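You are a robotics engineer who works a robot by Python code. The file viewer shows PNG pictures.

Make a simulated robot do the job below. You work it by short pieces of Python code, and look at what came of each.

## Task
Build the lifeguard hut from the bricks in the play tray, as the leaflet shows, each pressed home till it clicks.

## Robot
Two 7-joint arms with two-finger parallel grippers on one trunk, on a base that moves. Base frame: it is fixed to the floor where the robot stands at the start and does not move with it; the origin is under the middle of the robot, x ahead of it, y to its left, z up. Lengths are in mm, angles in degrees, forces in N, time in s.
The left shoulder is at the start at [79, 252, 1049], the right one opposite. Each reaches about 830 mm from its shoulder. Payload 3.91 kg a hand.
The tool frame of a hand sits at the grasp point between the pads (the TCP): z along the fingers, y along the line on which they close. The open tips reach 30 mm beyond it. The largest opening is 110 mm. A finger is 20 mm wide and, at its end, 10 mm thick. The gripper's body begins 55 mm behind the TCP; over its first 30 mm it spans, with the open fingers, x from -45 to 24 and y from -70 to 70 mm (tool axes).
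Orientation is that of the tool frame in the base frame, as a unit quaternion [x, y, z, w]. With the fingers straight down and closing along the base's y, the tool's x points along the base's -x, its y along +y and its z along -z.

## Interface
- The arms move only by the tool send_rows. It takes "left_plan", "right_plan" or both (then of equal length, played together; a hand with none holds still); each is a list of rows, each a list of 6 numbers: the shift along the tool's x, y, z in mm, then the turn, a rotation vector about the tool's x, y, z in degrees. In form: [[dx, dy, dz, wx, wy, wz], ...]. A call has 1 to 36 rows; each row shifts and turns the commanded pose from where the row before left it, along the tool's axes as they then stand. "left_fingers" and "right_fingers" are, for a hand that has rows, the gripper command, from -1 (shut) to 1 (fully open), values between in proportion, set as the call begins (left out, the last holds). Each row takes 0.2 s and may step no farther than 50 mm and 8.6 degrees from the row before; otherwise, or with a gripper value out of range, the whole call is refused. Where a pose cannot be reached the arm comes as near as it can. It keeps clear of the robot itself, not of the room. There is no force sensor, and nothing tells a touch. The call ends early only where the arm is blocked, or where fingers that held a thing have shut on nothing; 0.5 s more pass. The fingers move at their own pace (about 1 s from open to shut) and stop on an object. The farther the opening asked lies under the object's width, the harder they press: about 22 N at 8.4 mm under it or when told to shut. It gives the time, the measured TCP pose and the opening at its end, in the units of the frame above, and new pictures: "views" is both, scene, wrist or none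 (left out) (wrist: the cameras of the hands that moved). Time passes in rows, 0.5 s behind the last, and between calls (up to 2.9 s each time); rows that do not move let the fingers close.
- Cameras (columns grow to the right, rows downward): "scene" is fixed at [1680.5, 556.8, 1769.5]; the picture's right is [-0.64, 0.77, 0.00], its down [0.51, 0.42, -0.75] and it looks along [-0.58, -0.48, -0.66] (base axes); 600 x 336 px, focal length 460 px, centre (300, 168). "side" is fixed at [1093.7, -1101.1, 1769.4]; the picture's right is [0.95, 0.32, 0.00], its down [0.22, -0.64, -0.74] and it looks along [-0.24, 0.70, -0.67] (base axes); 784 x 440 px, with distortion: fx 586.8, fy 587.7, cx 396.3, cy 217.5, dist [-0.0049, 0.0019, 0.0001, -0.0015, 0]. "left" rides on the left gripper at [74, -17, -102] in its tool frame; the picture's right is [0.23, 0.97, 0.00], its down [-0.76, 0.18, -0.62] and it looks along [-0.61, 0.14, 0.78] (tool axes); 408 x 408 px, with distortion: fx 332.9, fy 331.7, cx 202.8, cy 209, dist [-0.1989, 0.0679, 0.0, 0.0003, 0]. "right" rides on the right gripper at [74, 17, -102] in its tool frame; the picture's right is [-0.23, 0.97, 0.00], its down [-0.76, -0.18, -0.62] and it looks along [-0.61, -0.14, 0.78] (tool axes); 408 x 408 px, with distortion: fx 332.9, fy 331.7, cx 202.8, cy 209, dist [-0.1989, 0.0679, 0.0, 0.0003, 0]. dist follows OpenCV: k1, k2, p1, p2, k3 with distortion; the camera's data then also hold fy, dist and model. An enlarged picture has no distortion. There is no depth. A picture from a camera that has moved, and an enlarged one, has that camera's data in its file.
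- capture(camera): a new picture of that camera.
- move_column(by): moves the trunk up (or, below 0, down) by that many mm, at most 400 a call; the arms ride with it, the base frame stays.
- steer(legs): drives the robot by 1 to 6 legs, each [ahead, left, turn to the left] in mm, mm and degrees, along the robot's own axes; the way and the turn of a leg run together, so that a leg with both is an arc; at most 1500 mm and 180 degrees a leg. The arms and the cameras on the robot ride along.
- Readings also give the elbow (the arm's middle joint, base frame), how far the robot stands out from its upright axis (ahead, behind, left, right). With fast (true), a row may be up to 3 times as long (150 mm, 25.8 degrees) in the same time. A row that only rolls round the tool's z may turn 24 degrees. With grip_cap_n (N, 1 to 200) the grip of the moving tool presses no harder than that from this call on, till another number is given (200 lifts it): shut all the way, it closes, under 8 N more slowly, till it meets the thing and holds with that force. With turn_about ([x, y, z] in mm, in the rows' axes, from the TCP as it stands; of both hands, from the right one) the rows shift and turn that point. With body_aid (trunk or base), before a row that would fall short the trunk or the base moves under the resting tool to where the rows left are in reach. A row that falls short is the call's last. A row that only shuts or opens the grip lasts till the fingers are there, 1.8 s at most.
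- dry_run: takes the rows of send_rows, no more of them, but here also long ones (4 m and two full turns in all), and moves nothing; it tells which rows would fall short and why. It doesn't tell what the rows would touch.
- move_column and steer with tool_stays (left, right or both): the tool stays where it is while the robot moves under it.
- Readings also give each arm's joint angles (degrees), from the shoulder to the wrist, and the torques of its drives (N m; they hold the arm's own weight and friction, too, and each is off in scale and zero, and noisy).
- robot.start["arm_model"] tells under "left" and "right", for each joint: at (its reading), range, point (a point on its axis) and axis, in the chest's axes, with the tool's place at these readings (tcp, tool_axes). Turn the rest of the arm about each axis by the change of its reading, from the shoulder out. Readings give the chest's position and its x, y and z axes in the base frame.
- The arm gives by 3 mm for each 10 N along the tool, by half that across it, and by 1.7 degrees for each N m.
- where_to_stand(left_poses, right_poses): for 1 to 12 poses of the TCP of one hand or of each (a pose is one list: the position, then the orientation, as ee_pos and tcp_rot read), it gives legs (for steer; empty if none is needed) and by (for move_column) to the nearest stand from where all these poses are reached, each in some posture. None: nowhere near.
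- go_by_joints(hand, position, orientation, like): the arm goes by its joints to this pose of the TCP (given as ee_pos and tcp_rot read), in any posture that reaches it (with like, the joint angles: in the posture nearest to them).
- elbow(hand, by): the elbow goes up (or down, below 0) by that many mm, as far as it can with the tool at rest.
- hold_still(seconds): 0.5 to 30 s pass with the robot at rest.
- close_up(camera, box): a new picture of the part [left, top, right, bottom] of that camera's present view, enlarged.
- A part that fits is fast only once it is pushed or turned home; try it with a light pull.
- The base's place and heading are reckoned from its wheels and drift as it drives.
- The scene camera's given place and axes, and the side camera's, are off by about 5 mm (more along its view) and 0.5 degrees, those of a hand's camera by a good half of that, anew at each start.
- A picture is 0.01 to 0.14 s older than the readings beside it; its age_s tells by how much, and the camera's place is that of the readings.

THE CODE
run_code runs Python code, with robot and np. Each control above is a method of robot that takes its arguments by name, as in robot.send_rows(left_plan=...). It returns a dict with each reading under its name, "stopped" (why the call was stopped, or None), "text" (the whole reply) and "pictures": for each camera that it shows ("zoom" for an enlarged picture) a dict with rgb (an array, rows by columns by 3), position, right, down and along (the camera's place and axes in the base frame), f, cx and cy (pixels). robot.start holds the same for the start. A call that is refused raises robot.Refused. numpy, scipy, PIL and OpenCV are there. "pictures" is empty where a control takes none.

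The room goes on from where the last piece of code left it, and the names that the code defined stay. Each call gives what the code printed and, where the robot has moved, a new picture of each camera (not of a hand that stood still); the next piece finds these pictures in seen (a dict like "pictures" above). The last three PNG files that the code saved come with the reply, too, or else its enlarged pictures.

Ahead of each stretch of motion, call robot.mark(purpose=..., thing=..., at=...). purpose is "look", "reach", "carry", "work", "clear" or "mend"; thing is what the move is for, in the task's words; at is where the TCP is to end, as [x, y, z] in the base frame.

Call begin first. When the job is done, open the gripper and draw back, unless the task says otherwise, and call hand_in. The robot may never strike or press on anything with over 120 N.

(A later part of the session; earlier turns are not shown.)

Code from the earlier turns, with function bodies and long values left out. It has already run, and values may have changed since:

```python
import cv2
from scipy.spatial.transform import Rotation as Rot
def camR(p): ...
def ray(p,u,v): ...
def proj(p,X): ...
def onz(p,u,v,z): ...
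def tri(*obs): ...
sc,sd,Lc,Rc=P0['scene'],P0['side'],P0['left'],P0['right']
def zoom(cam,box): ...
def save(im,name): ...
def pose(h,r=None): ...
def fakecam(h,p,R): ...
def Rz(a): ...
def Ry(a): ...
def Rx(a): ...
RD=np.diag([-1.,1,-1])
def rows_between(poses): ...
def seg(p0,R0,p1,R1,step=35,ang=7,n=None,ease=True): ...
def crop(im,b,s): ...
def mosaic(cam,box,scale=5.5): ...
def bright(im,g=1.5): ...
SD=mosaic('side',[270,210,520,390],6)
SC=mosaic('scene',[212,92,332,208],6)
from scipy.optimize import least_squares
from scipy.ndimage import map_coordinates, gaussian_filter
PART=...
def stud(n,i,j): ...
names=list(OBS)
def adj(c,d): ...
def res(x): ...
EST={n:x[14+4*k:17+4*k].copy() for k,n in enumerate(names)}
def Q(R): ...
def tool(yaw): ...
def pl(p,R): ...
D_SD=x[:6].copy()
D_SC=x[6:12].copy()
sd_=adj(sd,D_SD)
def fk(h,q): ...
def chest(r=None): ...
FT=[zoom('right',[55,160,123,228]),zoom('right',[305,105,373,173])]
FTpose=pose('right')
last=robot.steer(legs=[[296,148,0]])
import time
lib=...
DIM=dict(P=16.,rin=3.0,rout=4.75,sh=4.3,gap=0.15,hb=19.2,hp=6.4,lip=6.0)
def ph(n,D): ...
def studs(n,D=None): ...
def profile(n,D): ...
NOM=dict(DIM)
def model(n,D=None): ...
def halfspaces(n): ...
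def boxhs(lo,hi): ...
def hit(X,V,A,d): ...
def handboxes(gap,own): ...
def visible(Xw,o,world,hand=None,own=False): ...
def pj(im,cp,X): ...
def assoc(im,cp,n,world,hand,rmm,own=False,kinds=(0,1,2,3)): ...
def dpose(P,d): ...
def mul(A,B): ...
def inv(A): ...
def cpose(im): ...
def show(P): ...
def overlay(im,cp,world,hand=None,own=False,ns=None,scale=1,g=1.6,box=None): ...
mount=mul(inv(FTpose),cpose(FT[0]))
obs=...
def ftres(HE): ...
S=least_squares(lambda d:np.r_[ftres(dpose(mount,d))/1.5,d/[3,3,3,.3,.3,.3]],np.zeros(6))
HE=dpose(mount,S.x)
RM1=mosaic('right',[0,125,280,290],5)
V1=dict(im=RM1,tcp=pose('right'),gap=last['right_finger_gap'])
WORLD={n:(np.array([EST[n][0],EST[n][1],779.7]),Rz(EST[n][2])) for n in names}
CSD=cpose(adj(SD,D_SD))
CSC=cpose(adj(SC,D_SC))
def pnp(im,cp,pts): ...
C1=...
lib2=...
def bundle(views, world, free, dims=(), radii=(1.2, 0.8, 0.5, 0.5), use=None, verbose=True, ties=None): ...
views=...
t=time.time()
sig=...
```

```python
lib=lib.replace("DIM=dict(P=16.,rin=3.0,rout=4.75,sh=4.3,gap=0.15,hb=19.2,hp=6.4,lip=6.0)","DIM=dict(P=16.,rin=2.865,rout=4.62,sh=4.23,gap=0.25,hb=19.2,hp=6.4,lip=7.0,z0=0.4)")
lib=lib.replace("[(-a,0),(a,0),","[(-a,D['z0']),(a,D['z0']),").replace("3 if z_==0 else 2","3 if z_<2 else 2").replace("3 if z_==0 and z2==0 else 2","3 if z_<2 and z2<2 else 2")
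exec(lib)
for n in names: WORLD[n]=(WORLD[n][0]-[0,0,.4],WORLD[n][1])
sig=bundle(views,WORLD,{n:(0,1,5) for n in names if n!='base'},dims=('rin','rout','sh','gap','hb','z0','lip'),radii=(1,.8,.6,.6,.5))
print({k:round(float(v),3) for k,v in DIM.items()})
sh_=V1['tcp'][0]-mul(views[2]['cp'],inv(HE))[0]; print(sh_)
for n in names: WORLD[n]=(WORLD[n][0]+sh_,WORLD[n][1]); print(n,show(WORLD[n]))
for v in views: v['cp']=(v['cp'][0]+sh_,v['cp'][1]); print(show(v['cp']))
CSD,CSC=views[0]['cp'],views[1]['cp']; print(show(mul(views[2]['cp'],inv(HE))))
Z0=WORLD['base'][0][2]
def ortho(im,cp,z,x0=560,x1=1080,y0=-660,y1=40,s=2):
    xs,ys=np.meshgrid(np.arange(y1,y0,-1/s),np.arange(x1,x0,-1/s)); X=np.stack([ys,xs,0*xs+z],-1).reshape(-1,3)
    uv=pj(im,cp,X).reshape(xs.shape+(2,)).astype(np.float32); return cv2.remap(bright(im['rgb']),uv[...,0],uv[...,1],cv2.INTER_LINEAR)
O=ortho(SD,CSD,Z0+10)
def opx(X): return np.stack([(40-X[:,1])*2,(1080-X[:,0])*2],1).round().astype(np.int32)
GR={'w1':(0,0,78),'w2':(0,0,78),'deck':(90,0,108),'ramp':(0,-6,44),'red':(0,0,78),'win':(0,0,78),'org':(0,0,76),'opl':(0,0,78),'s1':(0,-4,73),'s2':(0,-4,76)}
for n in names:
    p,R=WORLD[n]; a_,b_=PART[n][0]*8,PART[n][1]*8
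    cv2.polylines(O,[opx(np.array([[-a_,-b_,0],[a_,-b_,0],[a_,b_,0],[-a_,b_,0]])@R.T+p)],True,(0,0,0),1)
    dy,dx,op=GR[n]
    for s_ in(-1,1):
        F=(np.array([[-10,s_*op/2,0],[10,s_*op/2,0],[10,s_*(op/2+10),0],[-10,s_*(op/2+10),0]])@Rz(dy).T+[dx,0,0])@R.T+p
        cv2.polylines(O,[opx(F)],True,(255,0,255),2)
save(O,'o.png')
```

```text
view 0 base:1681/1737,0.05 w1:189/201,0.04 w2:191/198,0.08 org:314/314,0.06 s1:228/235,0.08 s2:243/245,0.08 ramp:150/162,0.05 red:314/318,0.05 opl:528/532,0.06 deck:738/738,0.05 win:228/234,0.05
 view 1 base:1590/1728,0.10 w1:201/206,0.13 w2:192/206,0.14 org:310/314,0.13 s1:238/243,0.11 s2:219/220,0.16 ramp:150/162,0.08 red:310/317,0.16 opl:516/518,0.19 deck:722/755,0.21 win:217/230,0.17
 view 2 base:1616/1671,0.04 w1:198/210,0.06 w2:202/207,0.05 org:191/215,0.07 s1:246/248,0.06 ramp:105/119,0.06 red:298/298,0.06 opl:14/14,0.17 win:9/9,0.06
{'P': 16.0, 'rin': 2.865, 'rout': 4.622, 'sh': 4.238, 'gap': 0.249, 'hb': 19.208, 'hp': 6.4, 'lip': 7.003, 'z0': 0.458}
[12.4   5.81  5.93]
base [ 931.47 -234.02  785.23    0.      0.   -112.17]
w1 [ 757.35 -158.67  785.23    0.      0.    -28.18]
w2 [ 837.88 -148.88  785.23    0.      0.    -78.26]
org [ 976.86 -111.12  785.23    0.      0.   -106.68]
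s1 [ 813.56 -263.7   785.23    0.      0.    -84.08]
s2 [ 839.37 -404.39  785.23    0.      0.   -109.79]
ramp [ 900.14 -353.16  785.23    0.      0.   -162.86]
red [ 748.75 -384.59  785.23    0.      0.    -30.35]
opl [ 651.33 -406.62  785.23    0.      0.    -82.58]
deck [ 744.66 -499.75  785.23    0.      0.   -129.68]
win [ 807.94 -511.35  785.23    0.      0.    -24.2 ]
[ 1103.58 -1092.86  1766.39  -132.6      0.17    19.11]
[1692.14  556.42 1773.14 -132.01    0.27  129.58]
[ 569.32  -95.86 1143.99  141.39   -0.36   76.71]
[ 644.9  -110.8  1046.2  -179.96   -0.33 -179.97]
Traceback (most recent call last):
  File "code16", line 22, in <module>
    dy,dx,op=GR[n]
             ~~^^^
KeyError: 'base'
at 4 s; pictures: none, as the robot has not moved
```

```python
DIM['hb']=19.2
SDW=mosaic('side',[205,175,525,430],4)
O=ortho(SDW,CSD,Z0+10)
for n in names:
    p,R=WORLD[n]; a_,b_=PART[n][0]*8,PART[n][1]*8
    cv2.polylines(O,[opx(np.array([[-a_,-b_,0],[a_,-b_,0],[a_,b_,0],[-a_,b_,0]])@R.T+p)],True,(0,0,0),1)
    if n=='base': continue
    dy,dx,op=GR[n]
    for s_ in(-1,1):
        F=(np.array([[-10,s_*op/2,0],[10,s_*op/2,0],[10,s_*(op/2+10),0],[-10,s_*(op/2+10),0]])@Rz(dy).T+[dx,0,0])@R.T+p
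        cv2.polylines(O,[opx(F)],True,(255,0,255),2)
save(O,'o.png')
p,R=pose('right')
for n in names[1:]:
    P=WORLD[n]; Rt=P[1]@Rz(GR[n][0])@RD
    ps=[(p,R)]+seg(p,R,P[0]+[0,0,90],Rt,n=6,ease=False)+[(P[0]+[0,0,32],Rt)]
    print(n,robot.dry_run(right_plan=rows_between(ps))['text'])
# residual pattern in the scene camera
for n in('deck','opl','base','org','w1'):
    a=assoc(SC,CSC,n,WORLD,None,.6); k=a['K']<3
    A=np.c_[a['nr'][k],a['K'][k]==0,a['K'][k]==1]; print(n,np.linalg.lstsq(A,a['o'][k],rcond=None)[0])
```

```text
w1 every row is in reach
w2 every row is in reach
org every row is in reach
s1 every row is in reach
s2 every row is in reach
ramp every row is in reach
red every row is in reach
opl every row is in reach
deck every row is in reach
win every row is in reach
deck [-0.06  0.19 -0.36 -0.47]
opl [-0.08  0.38 -0.31 -0.59]
base [-0.15  0.25 -0.18 -0.55]
org [-0.11  0.16 -0.13 -0.22]
w1 [ 0.13 -0.05 -0.29 -0.74]
at 4 s; pictures: scene, side, o.png
```

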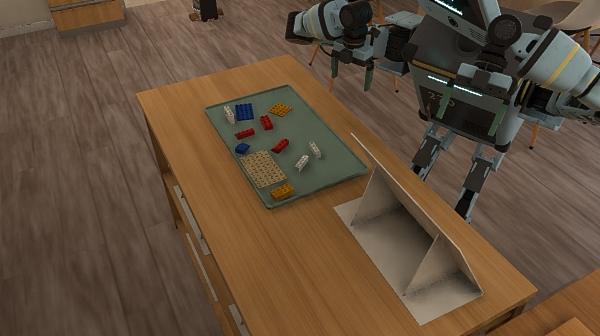

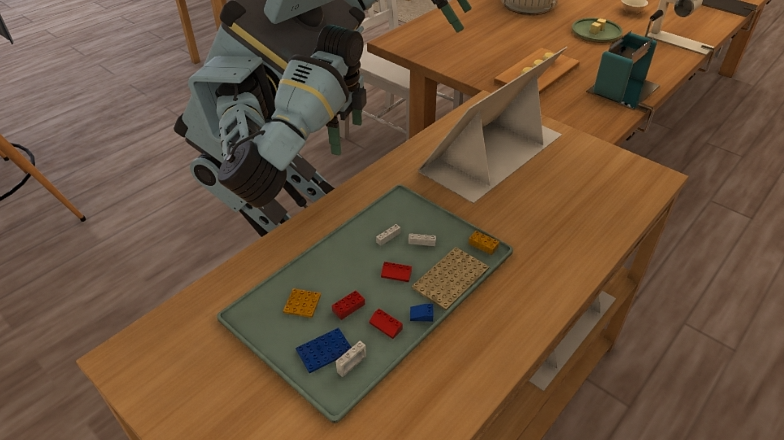

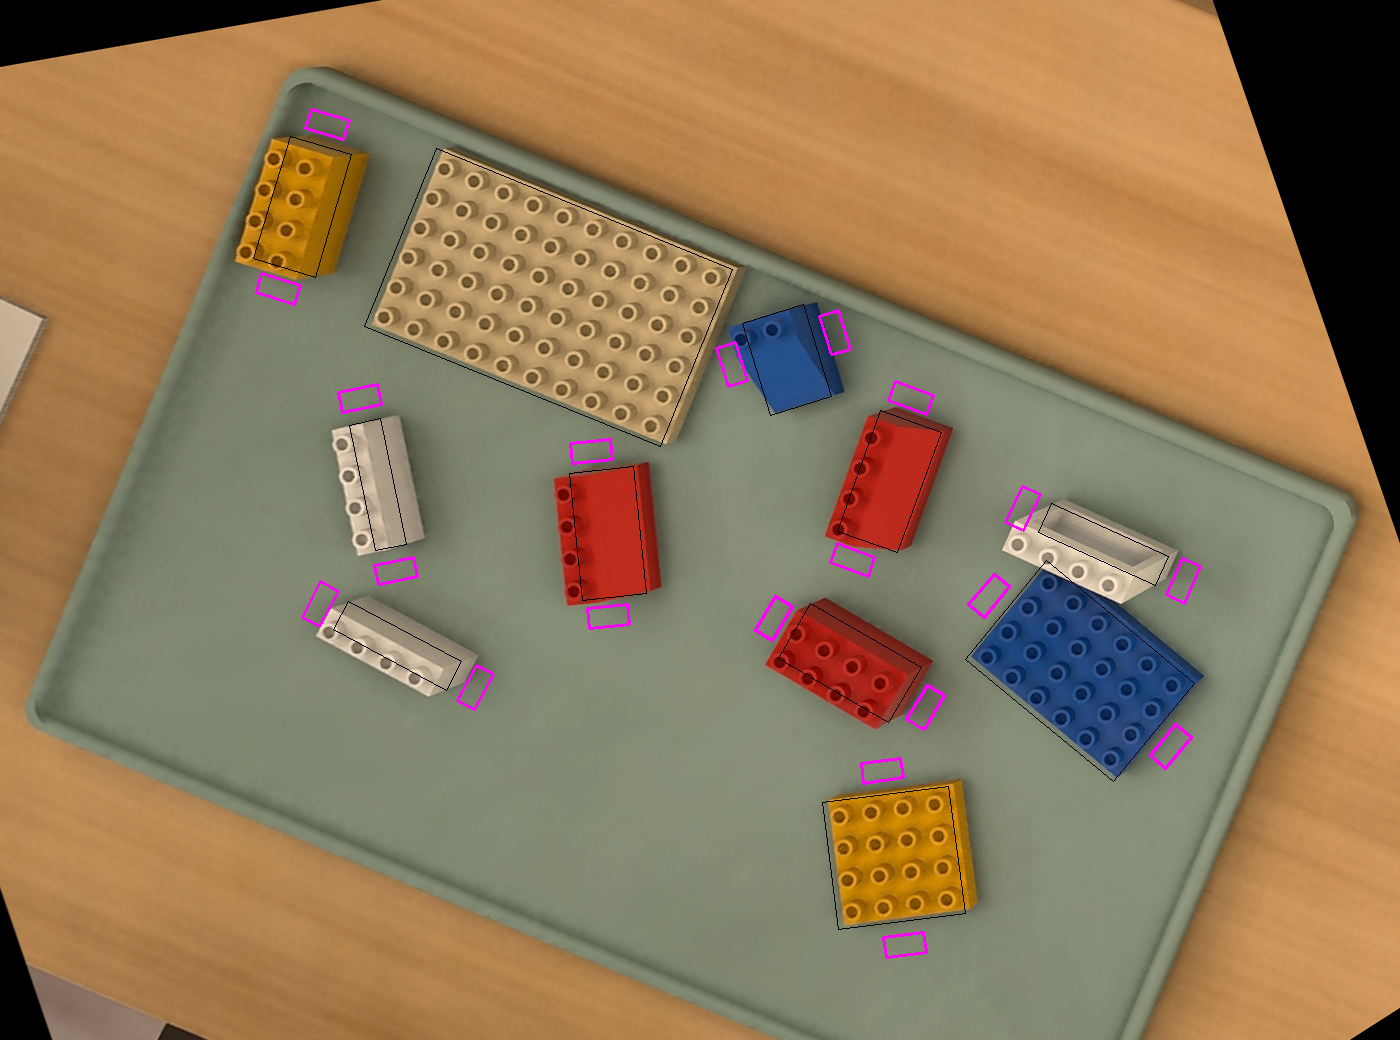

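```python
lib3=r'''
def fcmd(gap): return float(np.clip(2*gap/110-1,-1,1))
def ss(t): t=np.clip(t,0,1); return 3*t*t-2*t**3
def arc(A,B,h0=0,h1=0,win=(0,1),step=38,nmin=3):
    rv=Rot.from_matrix(A[1].T@B[1]).as_rotvec(degrees=True); up=np.array([0,0,1.])
    C=[A[0],A[0]+up*h0,B[0]+up*h1,B[0]]
    for n in range(nmin,37):
        out=[]
        for i in range(1,n+1):
            t=i/n; s=.5*t+.5*ss(t); u=np.clip((t-win[0])/(win[1]-win[0]),0,1); u=.5*u+.5*ss(u)
            out.append(((1-s)**3*C[0]+3*s*(1-s)**2*C[1]+3*s*s*(1-s)*C[2]+s**3*C[3],A[1]@Rot.from_rotvec(rv*u,degrees=True).as_matrix()))
        r=np.array(rows_between([A]+out))
        if np.linalg.norm(r[:,:3],axis=1).max()<=step and np.linalg.norm(r[:,3:],axis=1).max()<=8.4: return out
    raise ValueError('too long')
LOG=[]
def go(path,gap=None,**kw):
    global last,CMD
    rows=rows_between([CMD]+list(path))
    if gap is not None: kw['right_fingers']=fcmd(gap)
    last=robot.send_rows(right_plan=rows,**kw); CMD=path[-1]; M=pose('right')
    print('t',last['clock'],'stopped',last['stopped'],'tcp',M[0],'meas-cmd',M[0]-CMD[0],Rot.from_matrix(M[1]@CMD[1].T).as_rotvec(degrees=True),'gap',last['right_finger_gap'])
    print('  q',last['right_joint angles'],'tau',last['right_joint torques'],'chest',last['chest position'])
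    if last['stopped']: print(last['text'])
    LOG.append((CMD,last)); return last
def coarse(im,cp,world,ns,hand,own,rng=6):
    g=gaussian_filter(np.log(im['rgb'].astype(np.float32)+20).sum(2),1.5); U=[];V=[];dep=[]
    for n in ns:
        X,T,K=model(n); p,R=world[n]; a=X[K==0]@R.T+p; b=X[K==1]@R.T+p
        ok=visible(a,cp[0],world,hand,own)&((a-cp[0])@cp[1][:,2]>30)
        U.append(pj(im,cp,a+(a-b)*.45)[ok]);V.append(pj(im,cp,(a+b)/2)[ok]);dep.append(((a-cp[0])@cp[1][:,2])[ok])
    U=np.vstack(U);V=np.vstack(V);dep=np.concatenate(dep);H_,W_=g.shape
    ok=(U[:,0]>0)&(U[:,1]>0)&(U[:,0]<W_)&(U[:,1]<H_);U,V,dep=U[ok],V[ok],dep[ok]; best=(-1e9,0,0)
    for dx in np.arange(-rng,rng+.01,.4):
        for dy in np.arange(-rng,rng+.01,.4):
            s=im['f']/dep[:,None]*[dx,dy]
            sc=np.clip(map_coordinates(g,(V+s).T[::-1],order=1,mode='nearest')-map_coordinates(g,(U+s).T[::-1],order=1,mode='nearest'),-1,1).mean()
            if sc>best[0]: best=(sc,dx,dy)
    return cp[1]@np.array([best[1],best[2],0]),best[0]
def dif(A,B): return np.r_[A[0]-B[0],Rot.from_matrix(A[1]@B[1].T).as_rotvec(degrees=True)]
HV=[]
def look(use=None,scale=3.4,box=(0,0,408,300)):
    global OFF,TOOL,HVW
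    im=mosaic('right',list(box),scale); M=pose('right'); gap=last['right_finger_gap']
    T=dpose(M,OFF); cp=mul(T,HE); use=use or list(WORLD)
    d,s=coarse(im,cp,WORLD,use,(*T,gap),True); cp=(cp[0]-d,cp[1])
    v=dict(im=im,cp=cp,free=True,own=True,hand=(*mul(cp,inv(HE)),gap))
    sg=bundle([v],WORLD,{},radii=(1.2,.8,.5,.4),use=use)
    TOOL=mul(v['cp'],inv(HE)); OFF=dif(TOOL,M); v['hand']=(*TOOL,gap); HVW=v
    HV.append(dict(cp=v['cp'],meas=M,cmd=CMD,given=cpose(im)))
    print(' coarse',d,round(s,2),'tool',show(TOOL),'tool-meas',OFF,'tool-cmd',dif(TOOL,CMD),'mount',show(mul(inv(M),cpose(im))))
    return v
def grasp_pose(n,tip):
    p,R=WORLD[n]; dy,dx,op=GR[n]; return (p+R@np.array([dx,0,tip+30.]),R@Rz(dy)@RD)
def up(P,h): return (P[0]+[0,0,h],P[1])
'''
exec(lib3)
CMD=pose('right'); OFF=dif(mul(views[2]['cp'],inv(HE)),CMD)
HV.append(dict(cp=views[2]['cp'],meas=CMD,cmd=CMD,given=cpose(RM1)))
G=grasp_pose('w1',7)
robot.mark(purpose='reach',thing='first white 1x4 brick',at=G[0].tolist())
go(arc(CMD,up(G,32),0,60),gap=80)
v=look(); save(overlay(v['im'],v['cp'],WORLD,v['hand'],True,g=1.3),'a.png')
```

```text
t 6.9 stopped None tcp [ 759.9 -158.7  854.4] meas-cmd [ 2.55 -0.03  0.17] [-0.06  0.25 -0.06] gap 80.0
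  q [115.0, 64.4, -81.2, 118.0, -92.2, 93.1, -98.3] tau [12.4, 0.31, 7.35, 1.29, 0.06, 0.04, 0.08] chest [367.4, 151.0, 1060.0]
 view 0 w2:160/165,0.03 s1:91/91,0.05 red:29/30,0.07
 coarse [ 0.44 -0.92  0.75] 0.54 tool [ 759.67 -158.7   853.45 -179.85   -0.62  151.67] tool-meas [-0.23 -0.   -0.95  0.22  0.37 -0.09] tool-cmd [ 2.33 -0.03 -0.79  0.16  0.62 -0.16] mount [  73.11   17.04 -102.4   -38.55    0.    103.2 ]
at 7 s; pictures: scene, right, side, a.png
```

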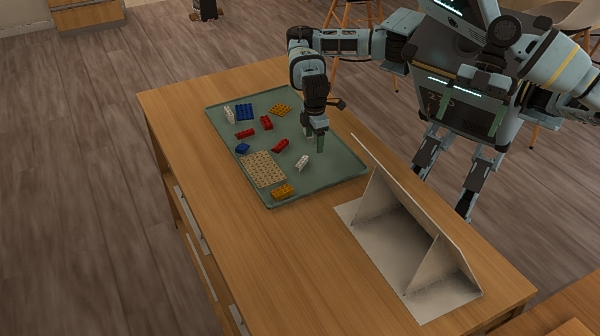

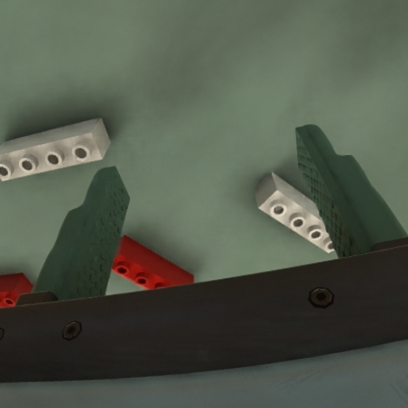

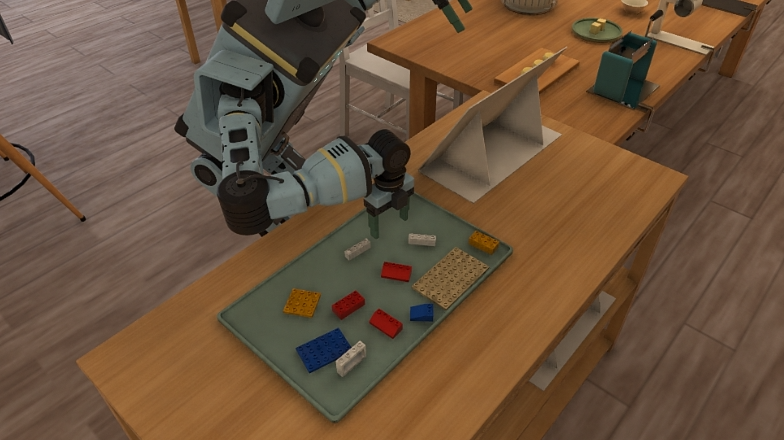

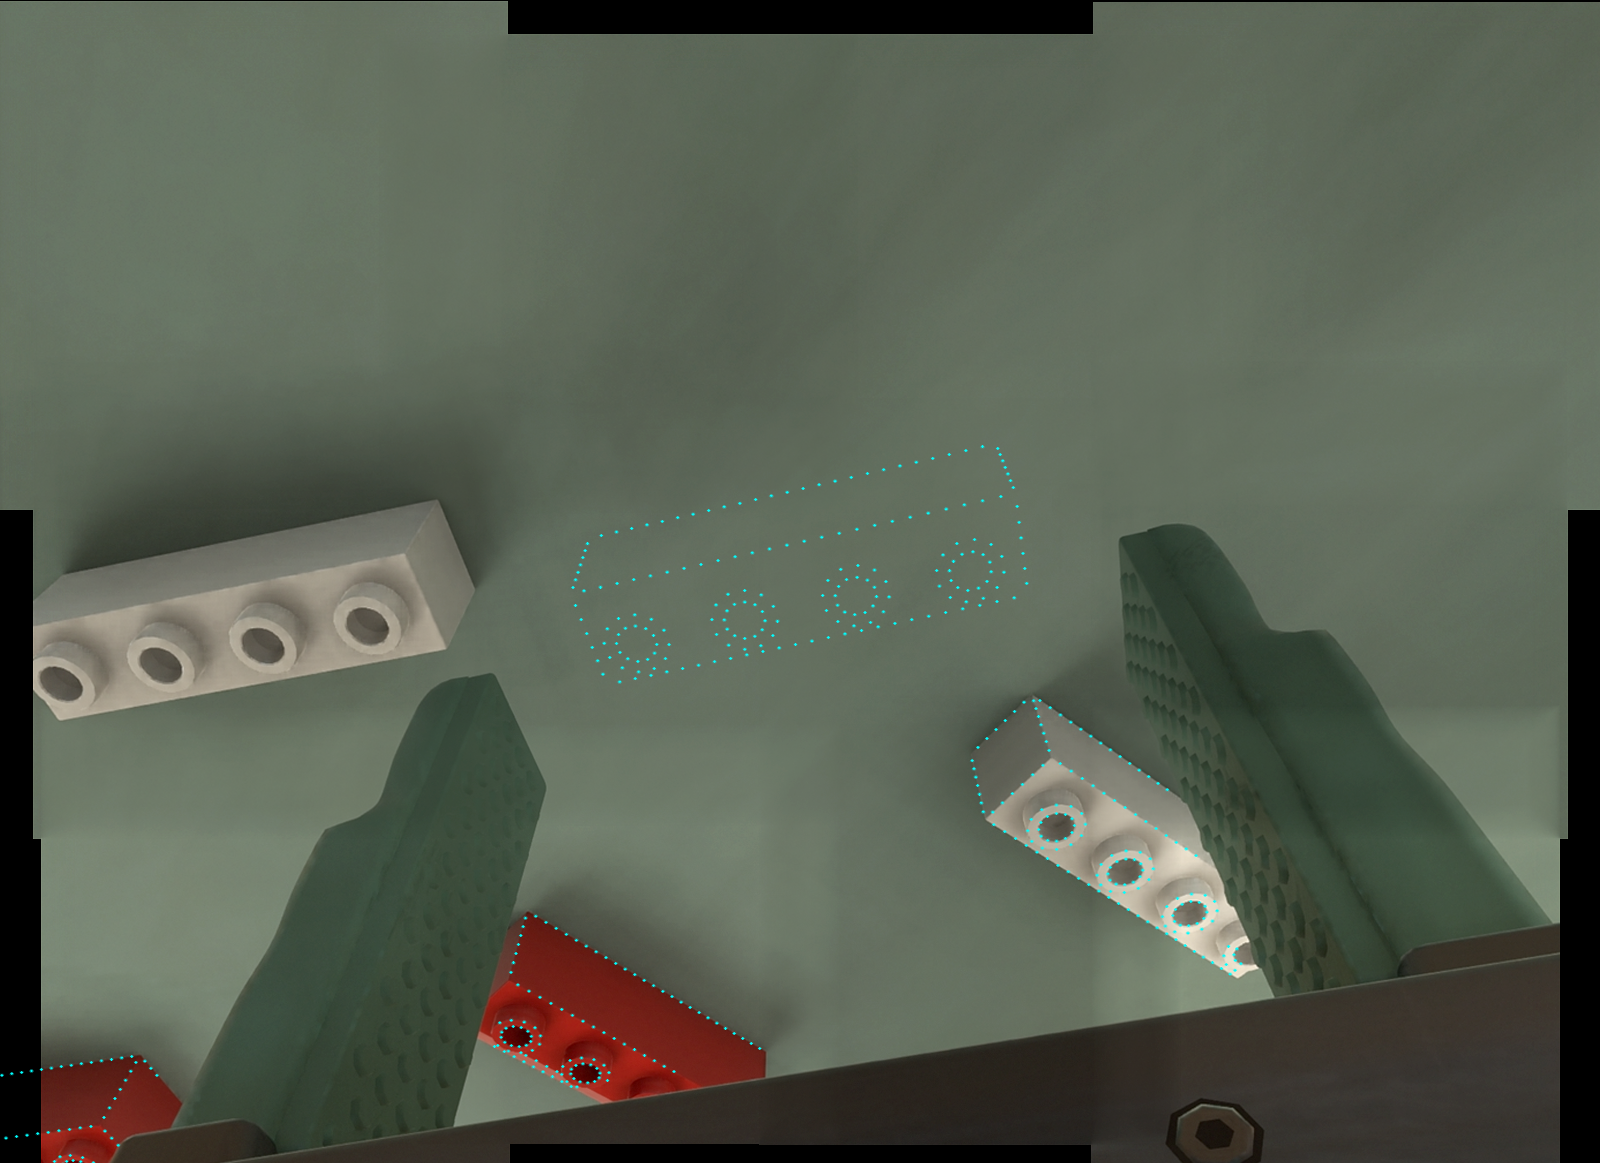

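```python
def onz2(im,cp,u,v,z):
    d=cp[1]@np.array([(u-im['cx'])/im['f'],(v-im['cy'])/im['f'],1]); return cp[0]+d*(z-cp[0][2])/d[2]
A=onz2(v['im'],v['cp'],61,683,Z0+23.43);B=onz2(v['im'],v['cp'],368,625,Z0+23.43); print(A,B,np.linalg.norm(B-A))
old=dict(WORLD)
WORLD['w1']=(np.r_[(A+B)[:2]/2,Z0],Rz(np.degrees(np.arctan2(*(B-A)[[1,0]]))-90))
SD2=mosaic('side',[270,210,520,390],6)
vs=dict(im=SD2,cp=CSD,hand=(*TOOL,80))
bundle([vs,v],WORLD,{n:(0,1,5) for n in names})
for n in names: print(n,show(WORLD[n]),dif(WORLD[n],old[n]))
TOOL=mul(v['cp'],inv(HE)); OFF=dif(TOOL,pose('right')); HV[-1]['cp']=v['cp']; print(OFF)
save(overlay(SD2,CSD,WORLD,vs['hand']),'a.png')
```

```text
[ 694.51 -247.4   808.66] [ 718.77 -205.94  808.66] 48.033629767949456
 view 0 base:1695/1737,0.05 w1:192/202,0.07 w2:190/198,0.08 org:313/314,0.07 s1:233/235,0.08 s2:245/245,0.08 ramp:150/162,0.04 red:314/318,0.04 opl:532/532,0.06 deck:737/738,0.04 win:226/234,0.04
 view 1 w1:193/196,0.04 w2:155/159,0.03 s1:108/108,0.06 red:29/30,0.07
base [ 931.48 -234.03  785.23    0.      0.   -112.16] [ 0.   -0.02  0.    0.    0.    0.01]
w1 [ 706.51 -226.72  785.23    0.      0.    -30.32] [-50.84 -68.05   0.     0.     0.    -2.14]
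w2 [ 837.88 -148.87  785.23    0.      0.    -78.32] [ 0.    0.01  0.    0.    0.   -0.06]
org [ 976.9  -111.1   785.23    0.      0.   -106.63] [0.04 0.02 0.   0.   0.   0.06]
s1 [ 813.54 -263.7   785.23    0.      0.    -84.01] [-0.02  0.01  0.    0.    0.    0.07]
s2 [ 839.38 -404.38  785.23    0.      0.   -109.82] [ 0.01  0.01  0.    0.    0.   -0.03]
ramp [ 900.15 -353.18  785.23    0.      0.   -162.88] [ 0.02 -0.02  0.    0.    0.   -0.02]
red [ 748.74 -384.61  785.23    0.      0.    -30.29] [-0.02 -0.02  0.    0.    0.    0.06]
opl [ 651.31 -406.64  785.23    0.      0.    -82.58] [-0.02 -0.02  0.    0.    0.    0.  ]
deck [ 744.66 -499.77  785.23    0.      0.   -129.68] [ 0.   -0.02  0.    0.    0.    0.  ]
win [ 807.95 -511.37  785.23    0.      0.    -24.26] [ 0.01 -0.01  0.    0.    0.   -0.06]
[-0.38  0.11 -0.92  0.19  0.3  -0.12]
at 7 s; pictures: a.png
```

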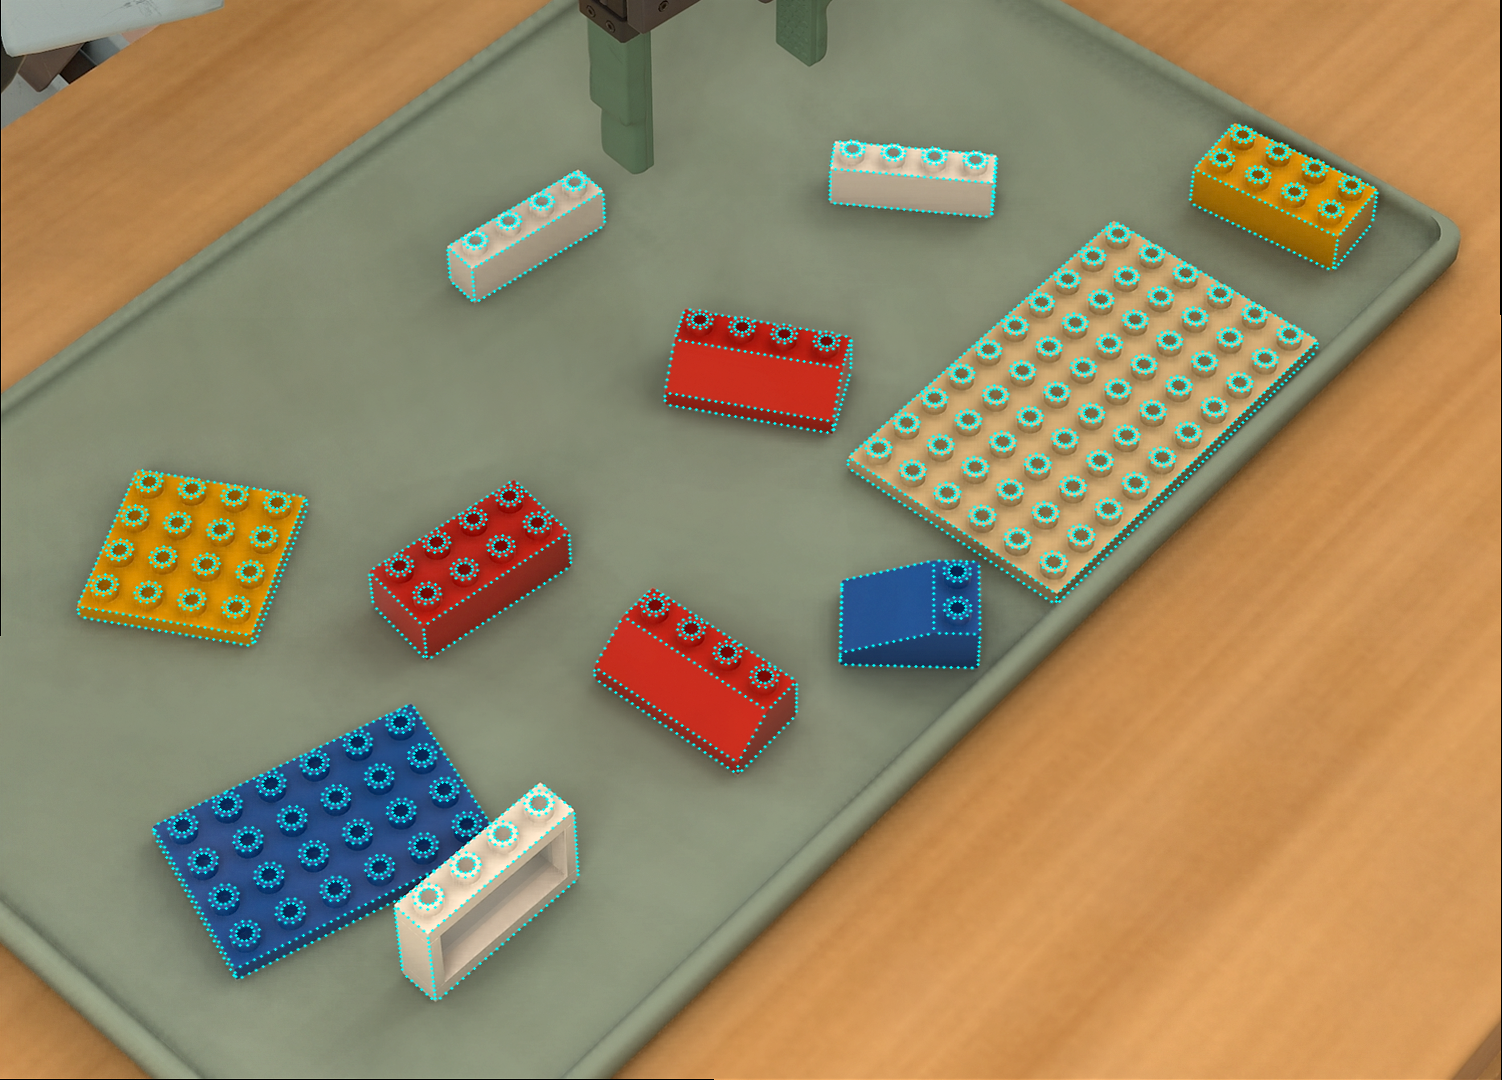

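```python
def refit_HE():
    global HE,TOOL,OFF
    Rm=Rot.from_matrix([h['meas'][1].T@h['cp'][1] for h in HV]).mean().as_matrix()
    S=least_squares(lambda d:ftres((HE[0]+d,Rm)),np.zeros(3)); print('HE change',S.x,dif((HE[0],Rm),HE)[3:],'res px',S.fun)
    HE=(HE[0]+S.x,Rm)
    for h in HV: print('  ',dif(mul(h['cp'],inv(HE)),h['meas']),dif(mul(h['cp'],inv(HE)),h['cmd']))
    TOOL=mul(HV[-1]['cp'],inv(HE)); OFF=dif(TOOL,pose('right'))
refit_HE()
def tocmd(T):
    d=dif(TOOL,CMD); return dpose(T,-d)
G=grasp_pose('w1',7)
robot.mark(purpose='reach',thing='first white 1x4 brick',at=G[0].tolist())
go(arc(CMD,tocmd(up(G,26)),0,8),gap=80)
v=look(); save(overlay(v['im'],v['cp'],WORLD,v['hand'],True,g=1.3,scale=.6),'a.png')
```

```text
HE change [-0.91  0.17 -0.51] [0.01 0.4  0.1 ] res px [-1.41 -2.83  3.54  4.15 -1.31 -5.98 -0.52  5.46]
   [-0.21 -0.03  0.02 -0.04  0.04  0.01] [-0.21 -0.03  0.02 -0.04  0.04  0.01]
   [-0.58  0.19 -0.91  0.01 -0.05 -0.01] [ 1.97  0.16 -0.74 -0.04  0.2  -0.07]
t 8.1 stopped None tcp [ 705.7 -225.6  848.6] meas-cmd [ 1.16  1.28 -0.38] [ 0.26 -0.01  0.23] gap 80.0
  q [112.1, 80.5, -79.9, 125.9, -91.9, 90.2, -104.6] tau [8.6, 1.26, 7.17, 1.12, 0.05, 0.09, 0.07] chest [367.5, 151.1, 1060.0]
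 view 0 w1:191/197,0.04 w2:20/20,0.05 s1:61/61,0.07 red:10/10,0.09 opl:99/99,0.09
 coarse [-0.72  0.15 -0.5 ] 0.67 tool [ 705.24 -224.58  848.8   179.75    0.19  150.1 ] tool-meas [-0.46  1.02  0.2  -0.18 -0.09  0.12] tool-cmd [ 0.7   2.31 -0.17  0.08 -0.1   0.34] mount [  75.35   18.19 -102.52  -38.75   -0.12  103.15]
at 8 s; pictures: scene, right, side, a.png
```

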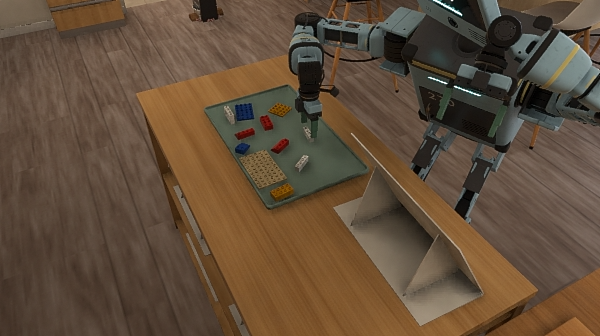

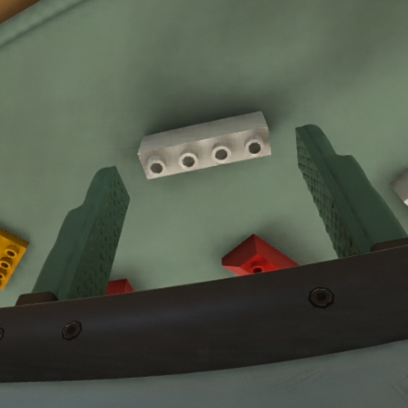

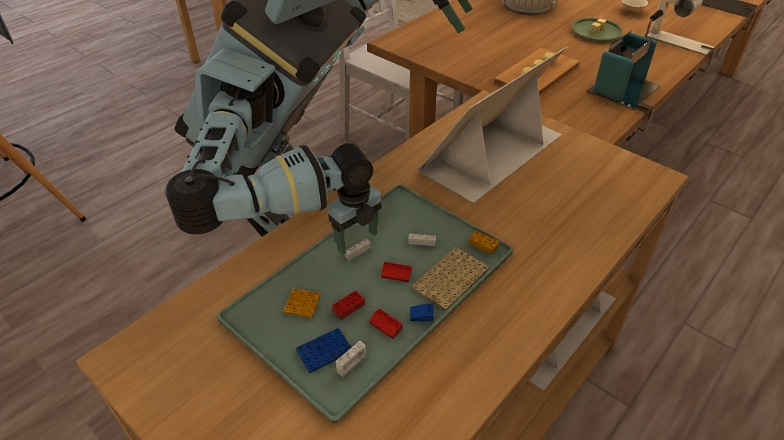

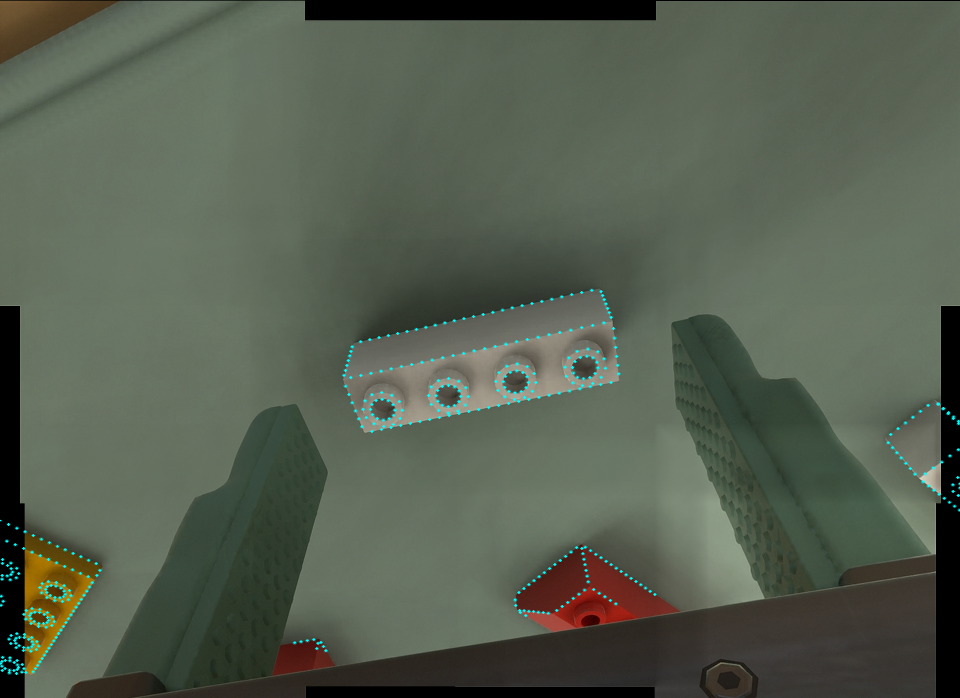

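```python
r=robot.capture(camera='right'); print(r['text'],[k for k in r])
HV.pop(); v=look()
print(dif(TOOL,G))
```

```text
taken ['stopped', 'text', 'taken', 'pictures']
 view 0 w1:189/197,0.04 w2:20/20,0.05 s1:55/55,0.07 red:9/9,0.02 opl:99/99,0.10
 coarse [0.27 0.29 0.  ] 0.76 tool [ 705.23 -224.56  848.86  179.75    0.16  150.08] tool-meas [-0.47  1.04  0.26 -0.17 -0.06  0.1 ] tool-cmd [ 0.69  2.32 -0.11  0.09 -0.07  0.32] mount [  75.35   18.19 -102.52  -38.75   -0.12  103.15]
[-1.28  2.16 26.63  0.13 -0.26  0.4 ]
at 8 s; pictures: 168_zoom.png, 169_zoom.png, 170_zoom.png
```

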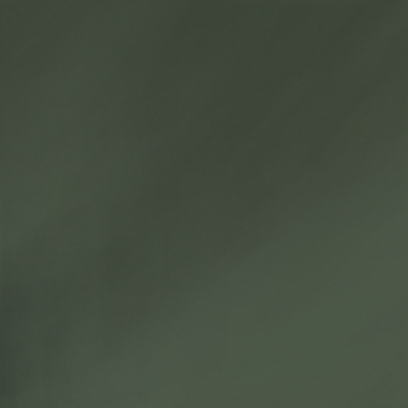

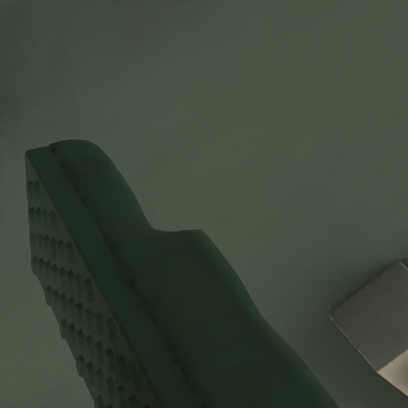

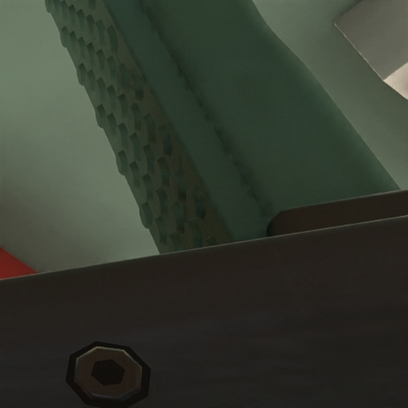

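```python
go(arc(CMD,tocmd(G),-6,10,nmin=3))
v=look(); print(dif(TOOL,G)); save(overlay(v['im'],v['cp'],WORLD,v['hand'],True,g=1.3,scale=.5),'a.png')
```

```text
t 9.3 stopped None tcp [ 707.3 -227.9  821.5] meas-cmd [ 1.48  1.15 -0.85] [-0.07  0.21  0.04] gap 80.0
  q [108.9, 79.8, -81.6, 124.6, -95.0, 87.3, -104.6] tau [9.26, 2.92, 7.17, 1.75, 0.05, -0.01, 0.06] chest [367.3, 151.0, 1060.0]
 view 0 w1:188/192,0.04 opl:25/25,0.03
 coarse [-0.45  0.43 -0.5 ] 0.79 tool [ 707.55 -227.3   821.74 -179.6    -0.22  149.59] tool-meas [ 0.25  0.6   0.24 -0.08  0.11  0.19] tool-cmd [ 1.73  1.75 -0.61 -0.15  0.32  0.23] mount [  73.2    17.48 -103.48  -38.61   -0.07  103.04]
[ 1.04 -0.57 -0.5  -0.24  0.39 -0.09]
at 9 s; pictures: scene, right, side, a.png
```

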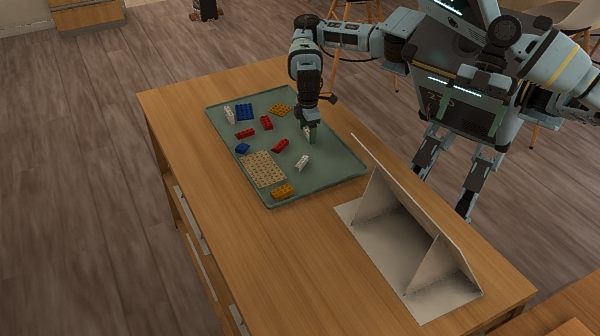

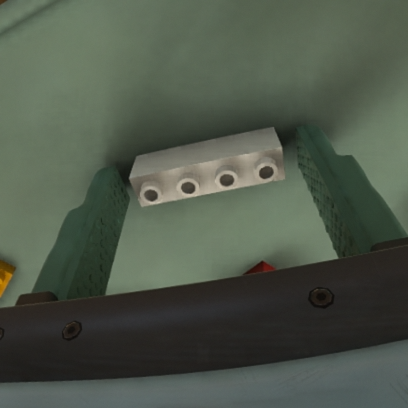

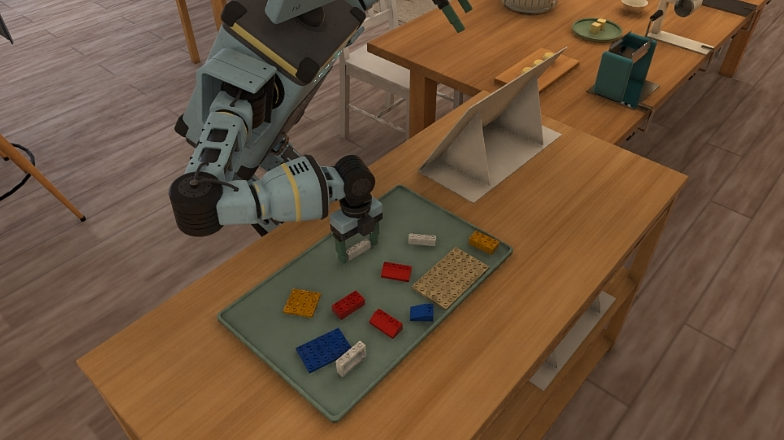

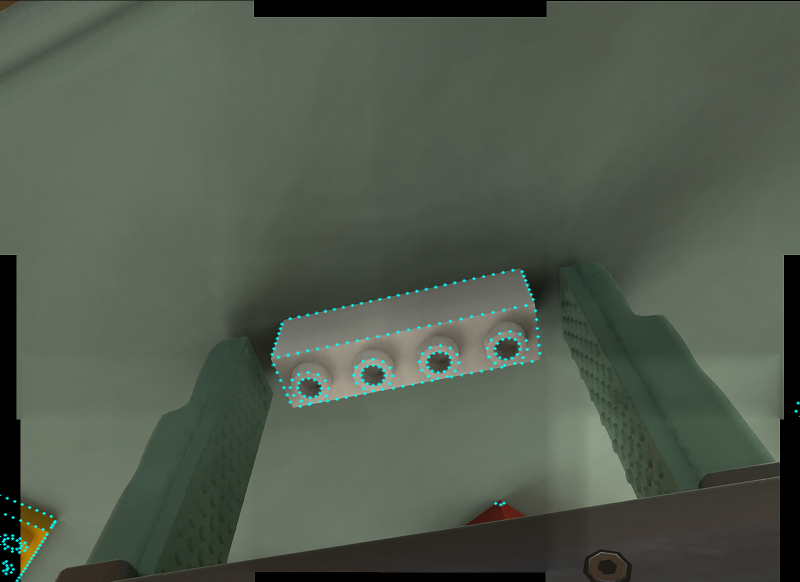

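```python
lib4=r'''
def rel(i,z,yaw=0): return (np.array([(i-4.5)*16,0,z]),Rz(yaw))
TGT={'w1':rel(6,6.4),'w2':rel(1,6.4),'deck':rel(3.5,25.6),'ramp':rel(8,6.4),'red':rel(1.5,32),'win':rel(4,32),'org':rel(1.5,51.2),'opl':rel(2.5,70.4),'s2':rel(3.5,76.8),'s1':rel(1.5,76.8,180)}
def fixview(cam,X):
    base,cp={'side':(sd,CSD),'scene':(sc,CSC)}[cam]; c=dict(base); c.update(position=cp[0],right=cp[1][:,0],down=cp[1][:,1],along=cp[1][:,2])
    u,v=proj(c,X)[0]; H_,W_=base['rgb'].shape[:2]
    im=mosaic(cam,[u-W_/12,v-H_/12*1.7,u+W_/12-.01,v+H_/12*1.7],6)
    return dict(im=im,cp=cp,hand=(*TOOL,last['right_finger_gap']))
def inhand(n,im=None,radii=(2,1.2,.8,.5,.4)):
    global INH
    im=im or mosaic('right',[60,70,350,290],3.4); gap=last['right_finger_gap']
    w={n:mul(TOOL,INH)}; cp=mul(TOOL,HE)
    d,s=coarse(im,cp,w,[n],(*TOOL,gap),True,5); w[n]=(w[n][0]+d,w[n][1])
    v=dict(im=im,cp=cp,own=True,hand=(*TOOL,gap)); bundle([v],w,{n:range(6)},radii=radii[1:])
    INH=mul(inv(TOOL),w[n]); WORLD[n]=w[n]; print(' in hand',show(mul((np.zeros(3),RD),INH)),round(s,2)); return v
def grip(n):
    global INH
    INH=mul(inv(TOOL),WORLD[n]); go([CMD],gap=0); return inhand(n)
BUILT=[]
def lookheld(n,pic=True,basefree=(0,1,5)):
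    # hand camera + both fixed cameras: the held part and the model so far
    global OFF,TOOL,INH,VS
    im=mosaic('right',[0,0,408,300],3.4); M=pose('right'); gap=last['right_finger_gap']
    TOOL=dpose(M,OFF); inhand(n,im)
    ties={b:('base',TGT[b]) for b in BUILT if b!=n}; mod=['base']+list(ties)
    ctr=WORLD['base'][0]+[0,0,max(10,(WORLD[n][0][2]-Z0)*.6)]
    v1=fixview('side',ctr); v2=fixview('scene',ctr); b0=WORLD['base']
    d,s=coarse(v1['im'],CSD,WORLD,mod,v1['hand'],False,4)
    if np.linalg.norm(d)>1.0:
        print(' base moved in side view',d,s); WORLD['base']=(WORLD['base'][0]+d,WORLD['base'][1])
    bundle([v1,v2],WORLD,{'base':basefree},use=mod,ties=ties,verbose=False,radii=(1.5,1.2,.8,.5))
    cp=mul(TOOL,HE); others=[k for k in WORLD if k!=n]
    d,s=coarse(im,cp,WORLD,others,(*TOOL,gap),True); cp=(cp[0]-d,cp[1]); TOOL=mul(cp,inv(HE)); WORLD[n]=mul(TOOL,INH)
    v=dict(im=im,cp=cp,free=True,own=True,hand=(*TOOL,gap))
    bundle([v],WORLD,{},radii=(1.2,.8,.5),use=others,verbose=False)
    TOOL=mul(v['cp'],inv(HE)); WORLD[n]=mul(TOOL,INH); VS=[v,v1,v2]
    for w in VS: w['hand']=(*TOOL,gap)
    print(' hand cam only: part-target',show(mul(inv(mul(WORLD['base'],TGT[n])),WORLD[n])),'coarse',d,round(s,2))
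    bundle(VS,WORLD,{'base':basefree,n:range(6)},radii=(.6,.4),ties=ties)
    TOOL=mul(v['cp'],inv(HE)); OFF=dif(TOOL,M); INH=mul(inv(TOOL),WORLD[n])
    HV.append(dict(cp=v['cp'],meas=M,cmd=CMD,given=cpose(im)))
    print(' tool',show(TOOL),'tool-meas',OFF,'tool-cmd',dif(TOOL,CMD))
    print(' base',show(WORLD['base']),'moved',dif(WORLD['base'],b0))
    print(' PART-TARGET (model axes)',show(mul(inv(mul(WORLD['base'],TGT[n])),WORLD[n])),'in hand',show(mul((np.zeros(3),RD),INH)))
    if pic: sheet()
def sheet(ov=False):
    ims=[overlay(w['im'],w['cp'],WORLD,w['hand'],w.get('own',False),g=1.4) if ov else bright(w['im']['rgb'],1.4) for w in VS]
    save(np.hstack([cv2.resize(i,(int(i.shape[1]*500/i.shape[0]),500),interpolation=cv2.INTER_AREA) for i in ims]),'a.png')
def place_pose(n,h=0): return mul(up(mul(WORLD['base'],TGT[n]),h),inv(INH))
'''
exec(lib4)
v=grip('w1'); print(show(WORLD['w1']))
save(overlay(v['im'],v['cp'],WORLD,v['hand'],True,g=1.3,scale=.8),'a.png')
```

```text
t 10.2 stopped None tcp [ 707.3 -227.9  821.5] meas-cmd [ 1.48  1.15 -0.85] [-0.07  0.21  0.04] gap 63.5
  q [108.9, 79.8, -81.6, 124.6, -95.1, 87.3, -104.6] tau [8.86, 2.21, 7.19, 1.61, 0.04, 0.01, 0.02] chest [367.4, 151.0, 1060.0]
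 view 0 w1:161/167,0.05
 in hand [ -1.19  -0.03 -36.34   0.68  -0.12   0.21] 0.97
[ 706.27 -226.87  785.4     0.27    0.1   -30.2 ]
at 10 s; pictures: scene, right, side, a.png
```

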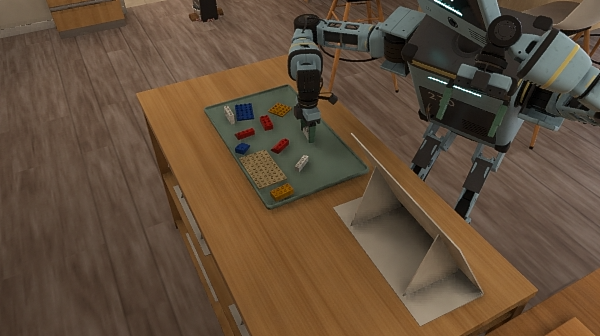

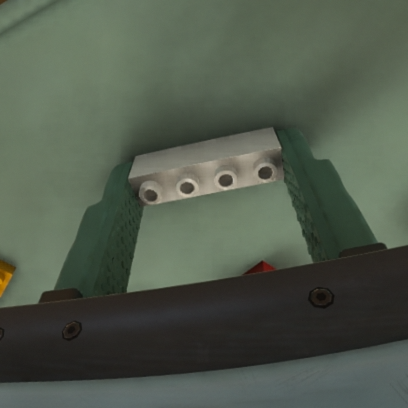

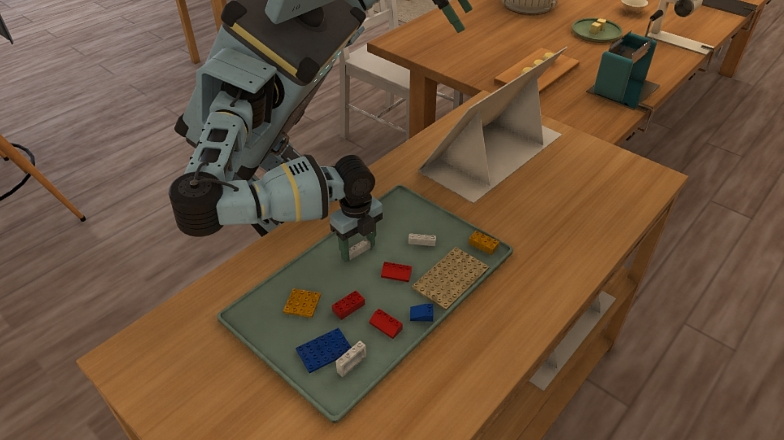

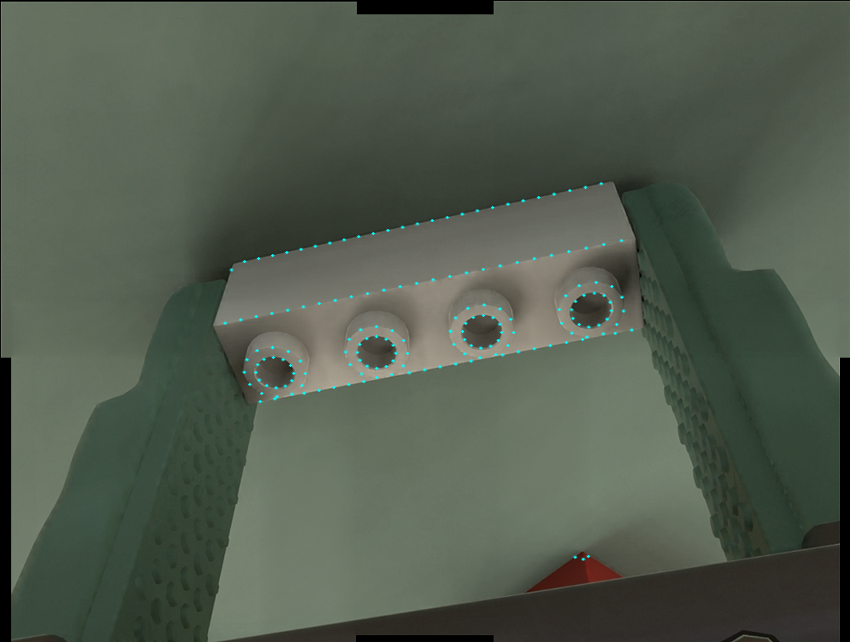

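```python
lib5=r'''
def clearance(path,held=None,gap=64,skip=()):
    pts=[[sx*10,sy*(gap/2+t),z] for sx in(-1,0,1) for sy in(-1,1) for t,z in((0,30),(10,30),(10,15),(16,5),(16,-15),(16,-35))]
    pts+=[[x_,y_,-55] for x_ in(-45,-10,24) for y_ in np.linspace(-70,70,9)]
    if held:
        a,b=PART[held][0]*8,PART[held][1]*8
        pts+=[INH[0]+INH[1]@np.array([x_,y_,0]) for x_ in np.linspace(-a,a,5) for y_ in np.linspace(-b,b,7)]
    pts=np.array(pts,float); out=[]; P=[CMD]+list(path); d0=dif(TOOL,CMD)
    for A,B in zip(P[:-1],P[1:]):
        best=(999,'')
        for p,R in seg(*A,*B,n=4,ease=False):
            X=pts@R.T+p+d0[:3]
            for n,(q,Q_) in WORLD.items():
                if n==held or n in skip: continue
                L=(X-q)@Q_; d=np.maximum(np.c_[abs(L[:,0])-PART[n][0]*8,abs(L[:,1])-PART[n][1]*8,L[:,2]-PART[n][2]-4.3],0)
                best=min(best,(round(float(np.linalg.norm(d,axis=1).min()),1),n))
        out.append(best)
    print(' clearance',' '.join('%s:%g'%(n,d) for d,n in out)); return min(out)[0]
'''
exec(lib5)
INH=mul(inv(TOOL),(WORLD['w1'][0],Rz(-30.2)))
T=place_pose('w1',13); path=arc(CMD,tocmd(T),75,65,win=(.08,.92))
assert clearance(path,'w1')>6
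print(robot.dry_run(right_plan=rows_between([CMD]+path))['text'])
robot.mark(purpose='carry',thing='first white 1x4 brick',at=place_pose('w1')[0].tolist())
go(path); lookheld('w1'); sheet(True)
```

```text
clearance s1:65.6 s1:60.6 s1:52.8 s1:43.3 s1:35.1 s1:33.1 s1:34.3 s1:37.8 s1:38 s1:34.2 s1:32.2 base:33 base:24.4 base:15.9 base:8.5
every row is in reach
t 13.6 stopped None tcp [ 923.  -260.3  840.7] meas-cmd [ 2.55 -0.96 -0.88] [ 0.04 -0.16 -0.15] gap 63.5
  q [116.2, 49.4, -81.2, 68.8, -95.0, 91.4, -48.2] tau [17.23, 1.05, 7.19, 1.79, 0.04, -0.07, -0.02] chest [367.4, 150.9, 1059.9]
 view 0 w1:161/167,0.05
 in hand [ -1.22  -0.03 -36.23   0.6   -0.23   0.15] 0.99
 hand cam only: part-target [ 0.4   1.65 12.68  0.5   0.33 -0.33] coarse [-0.05 -0.74  0.49] 0.91
 view 0 base:892/896,0.04 w1:162/167,0.05 s1:128/128,0.04 ramp:48/48,0.04
 view 1 base:866/878,0.06 w1:101/110,0.11 org:114/114,0.05 s1:193/195,0.07 s2:117/117,0.11 ramp:150/162,0.07
 view 2 base:1222/1308,0.10 w1:111/119,0.19 w2:192/206,0.11 org:307/314,0.13 s1:206/210,0.11 ramp:26/26,0.10
 tool [ 923.27 -258.71  840.55 -179.91   -0.55   67.35] tool-meas [ 0.27  1.59 -0.15  0.    0.06  0.1 ] tool-cmd [ 2.82  0.63 -1.03  0.04 -0.1  -0.05]
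 base [ 931.47 -234.01  785.23    0.      0.   -112.17] moved [-0.01  0.02  0.    0.    0.   -0.02]
 PART-TARGET (model axes) [ 0.38  1.57 12.75  0.32  0.28 -0.44] in hand [ -1.24  -0.11 -36.18   0.4   -0.27   0.03]
at 14 s; pictures: scene, right, side, a.png
```

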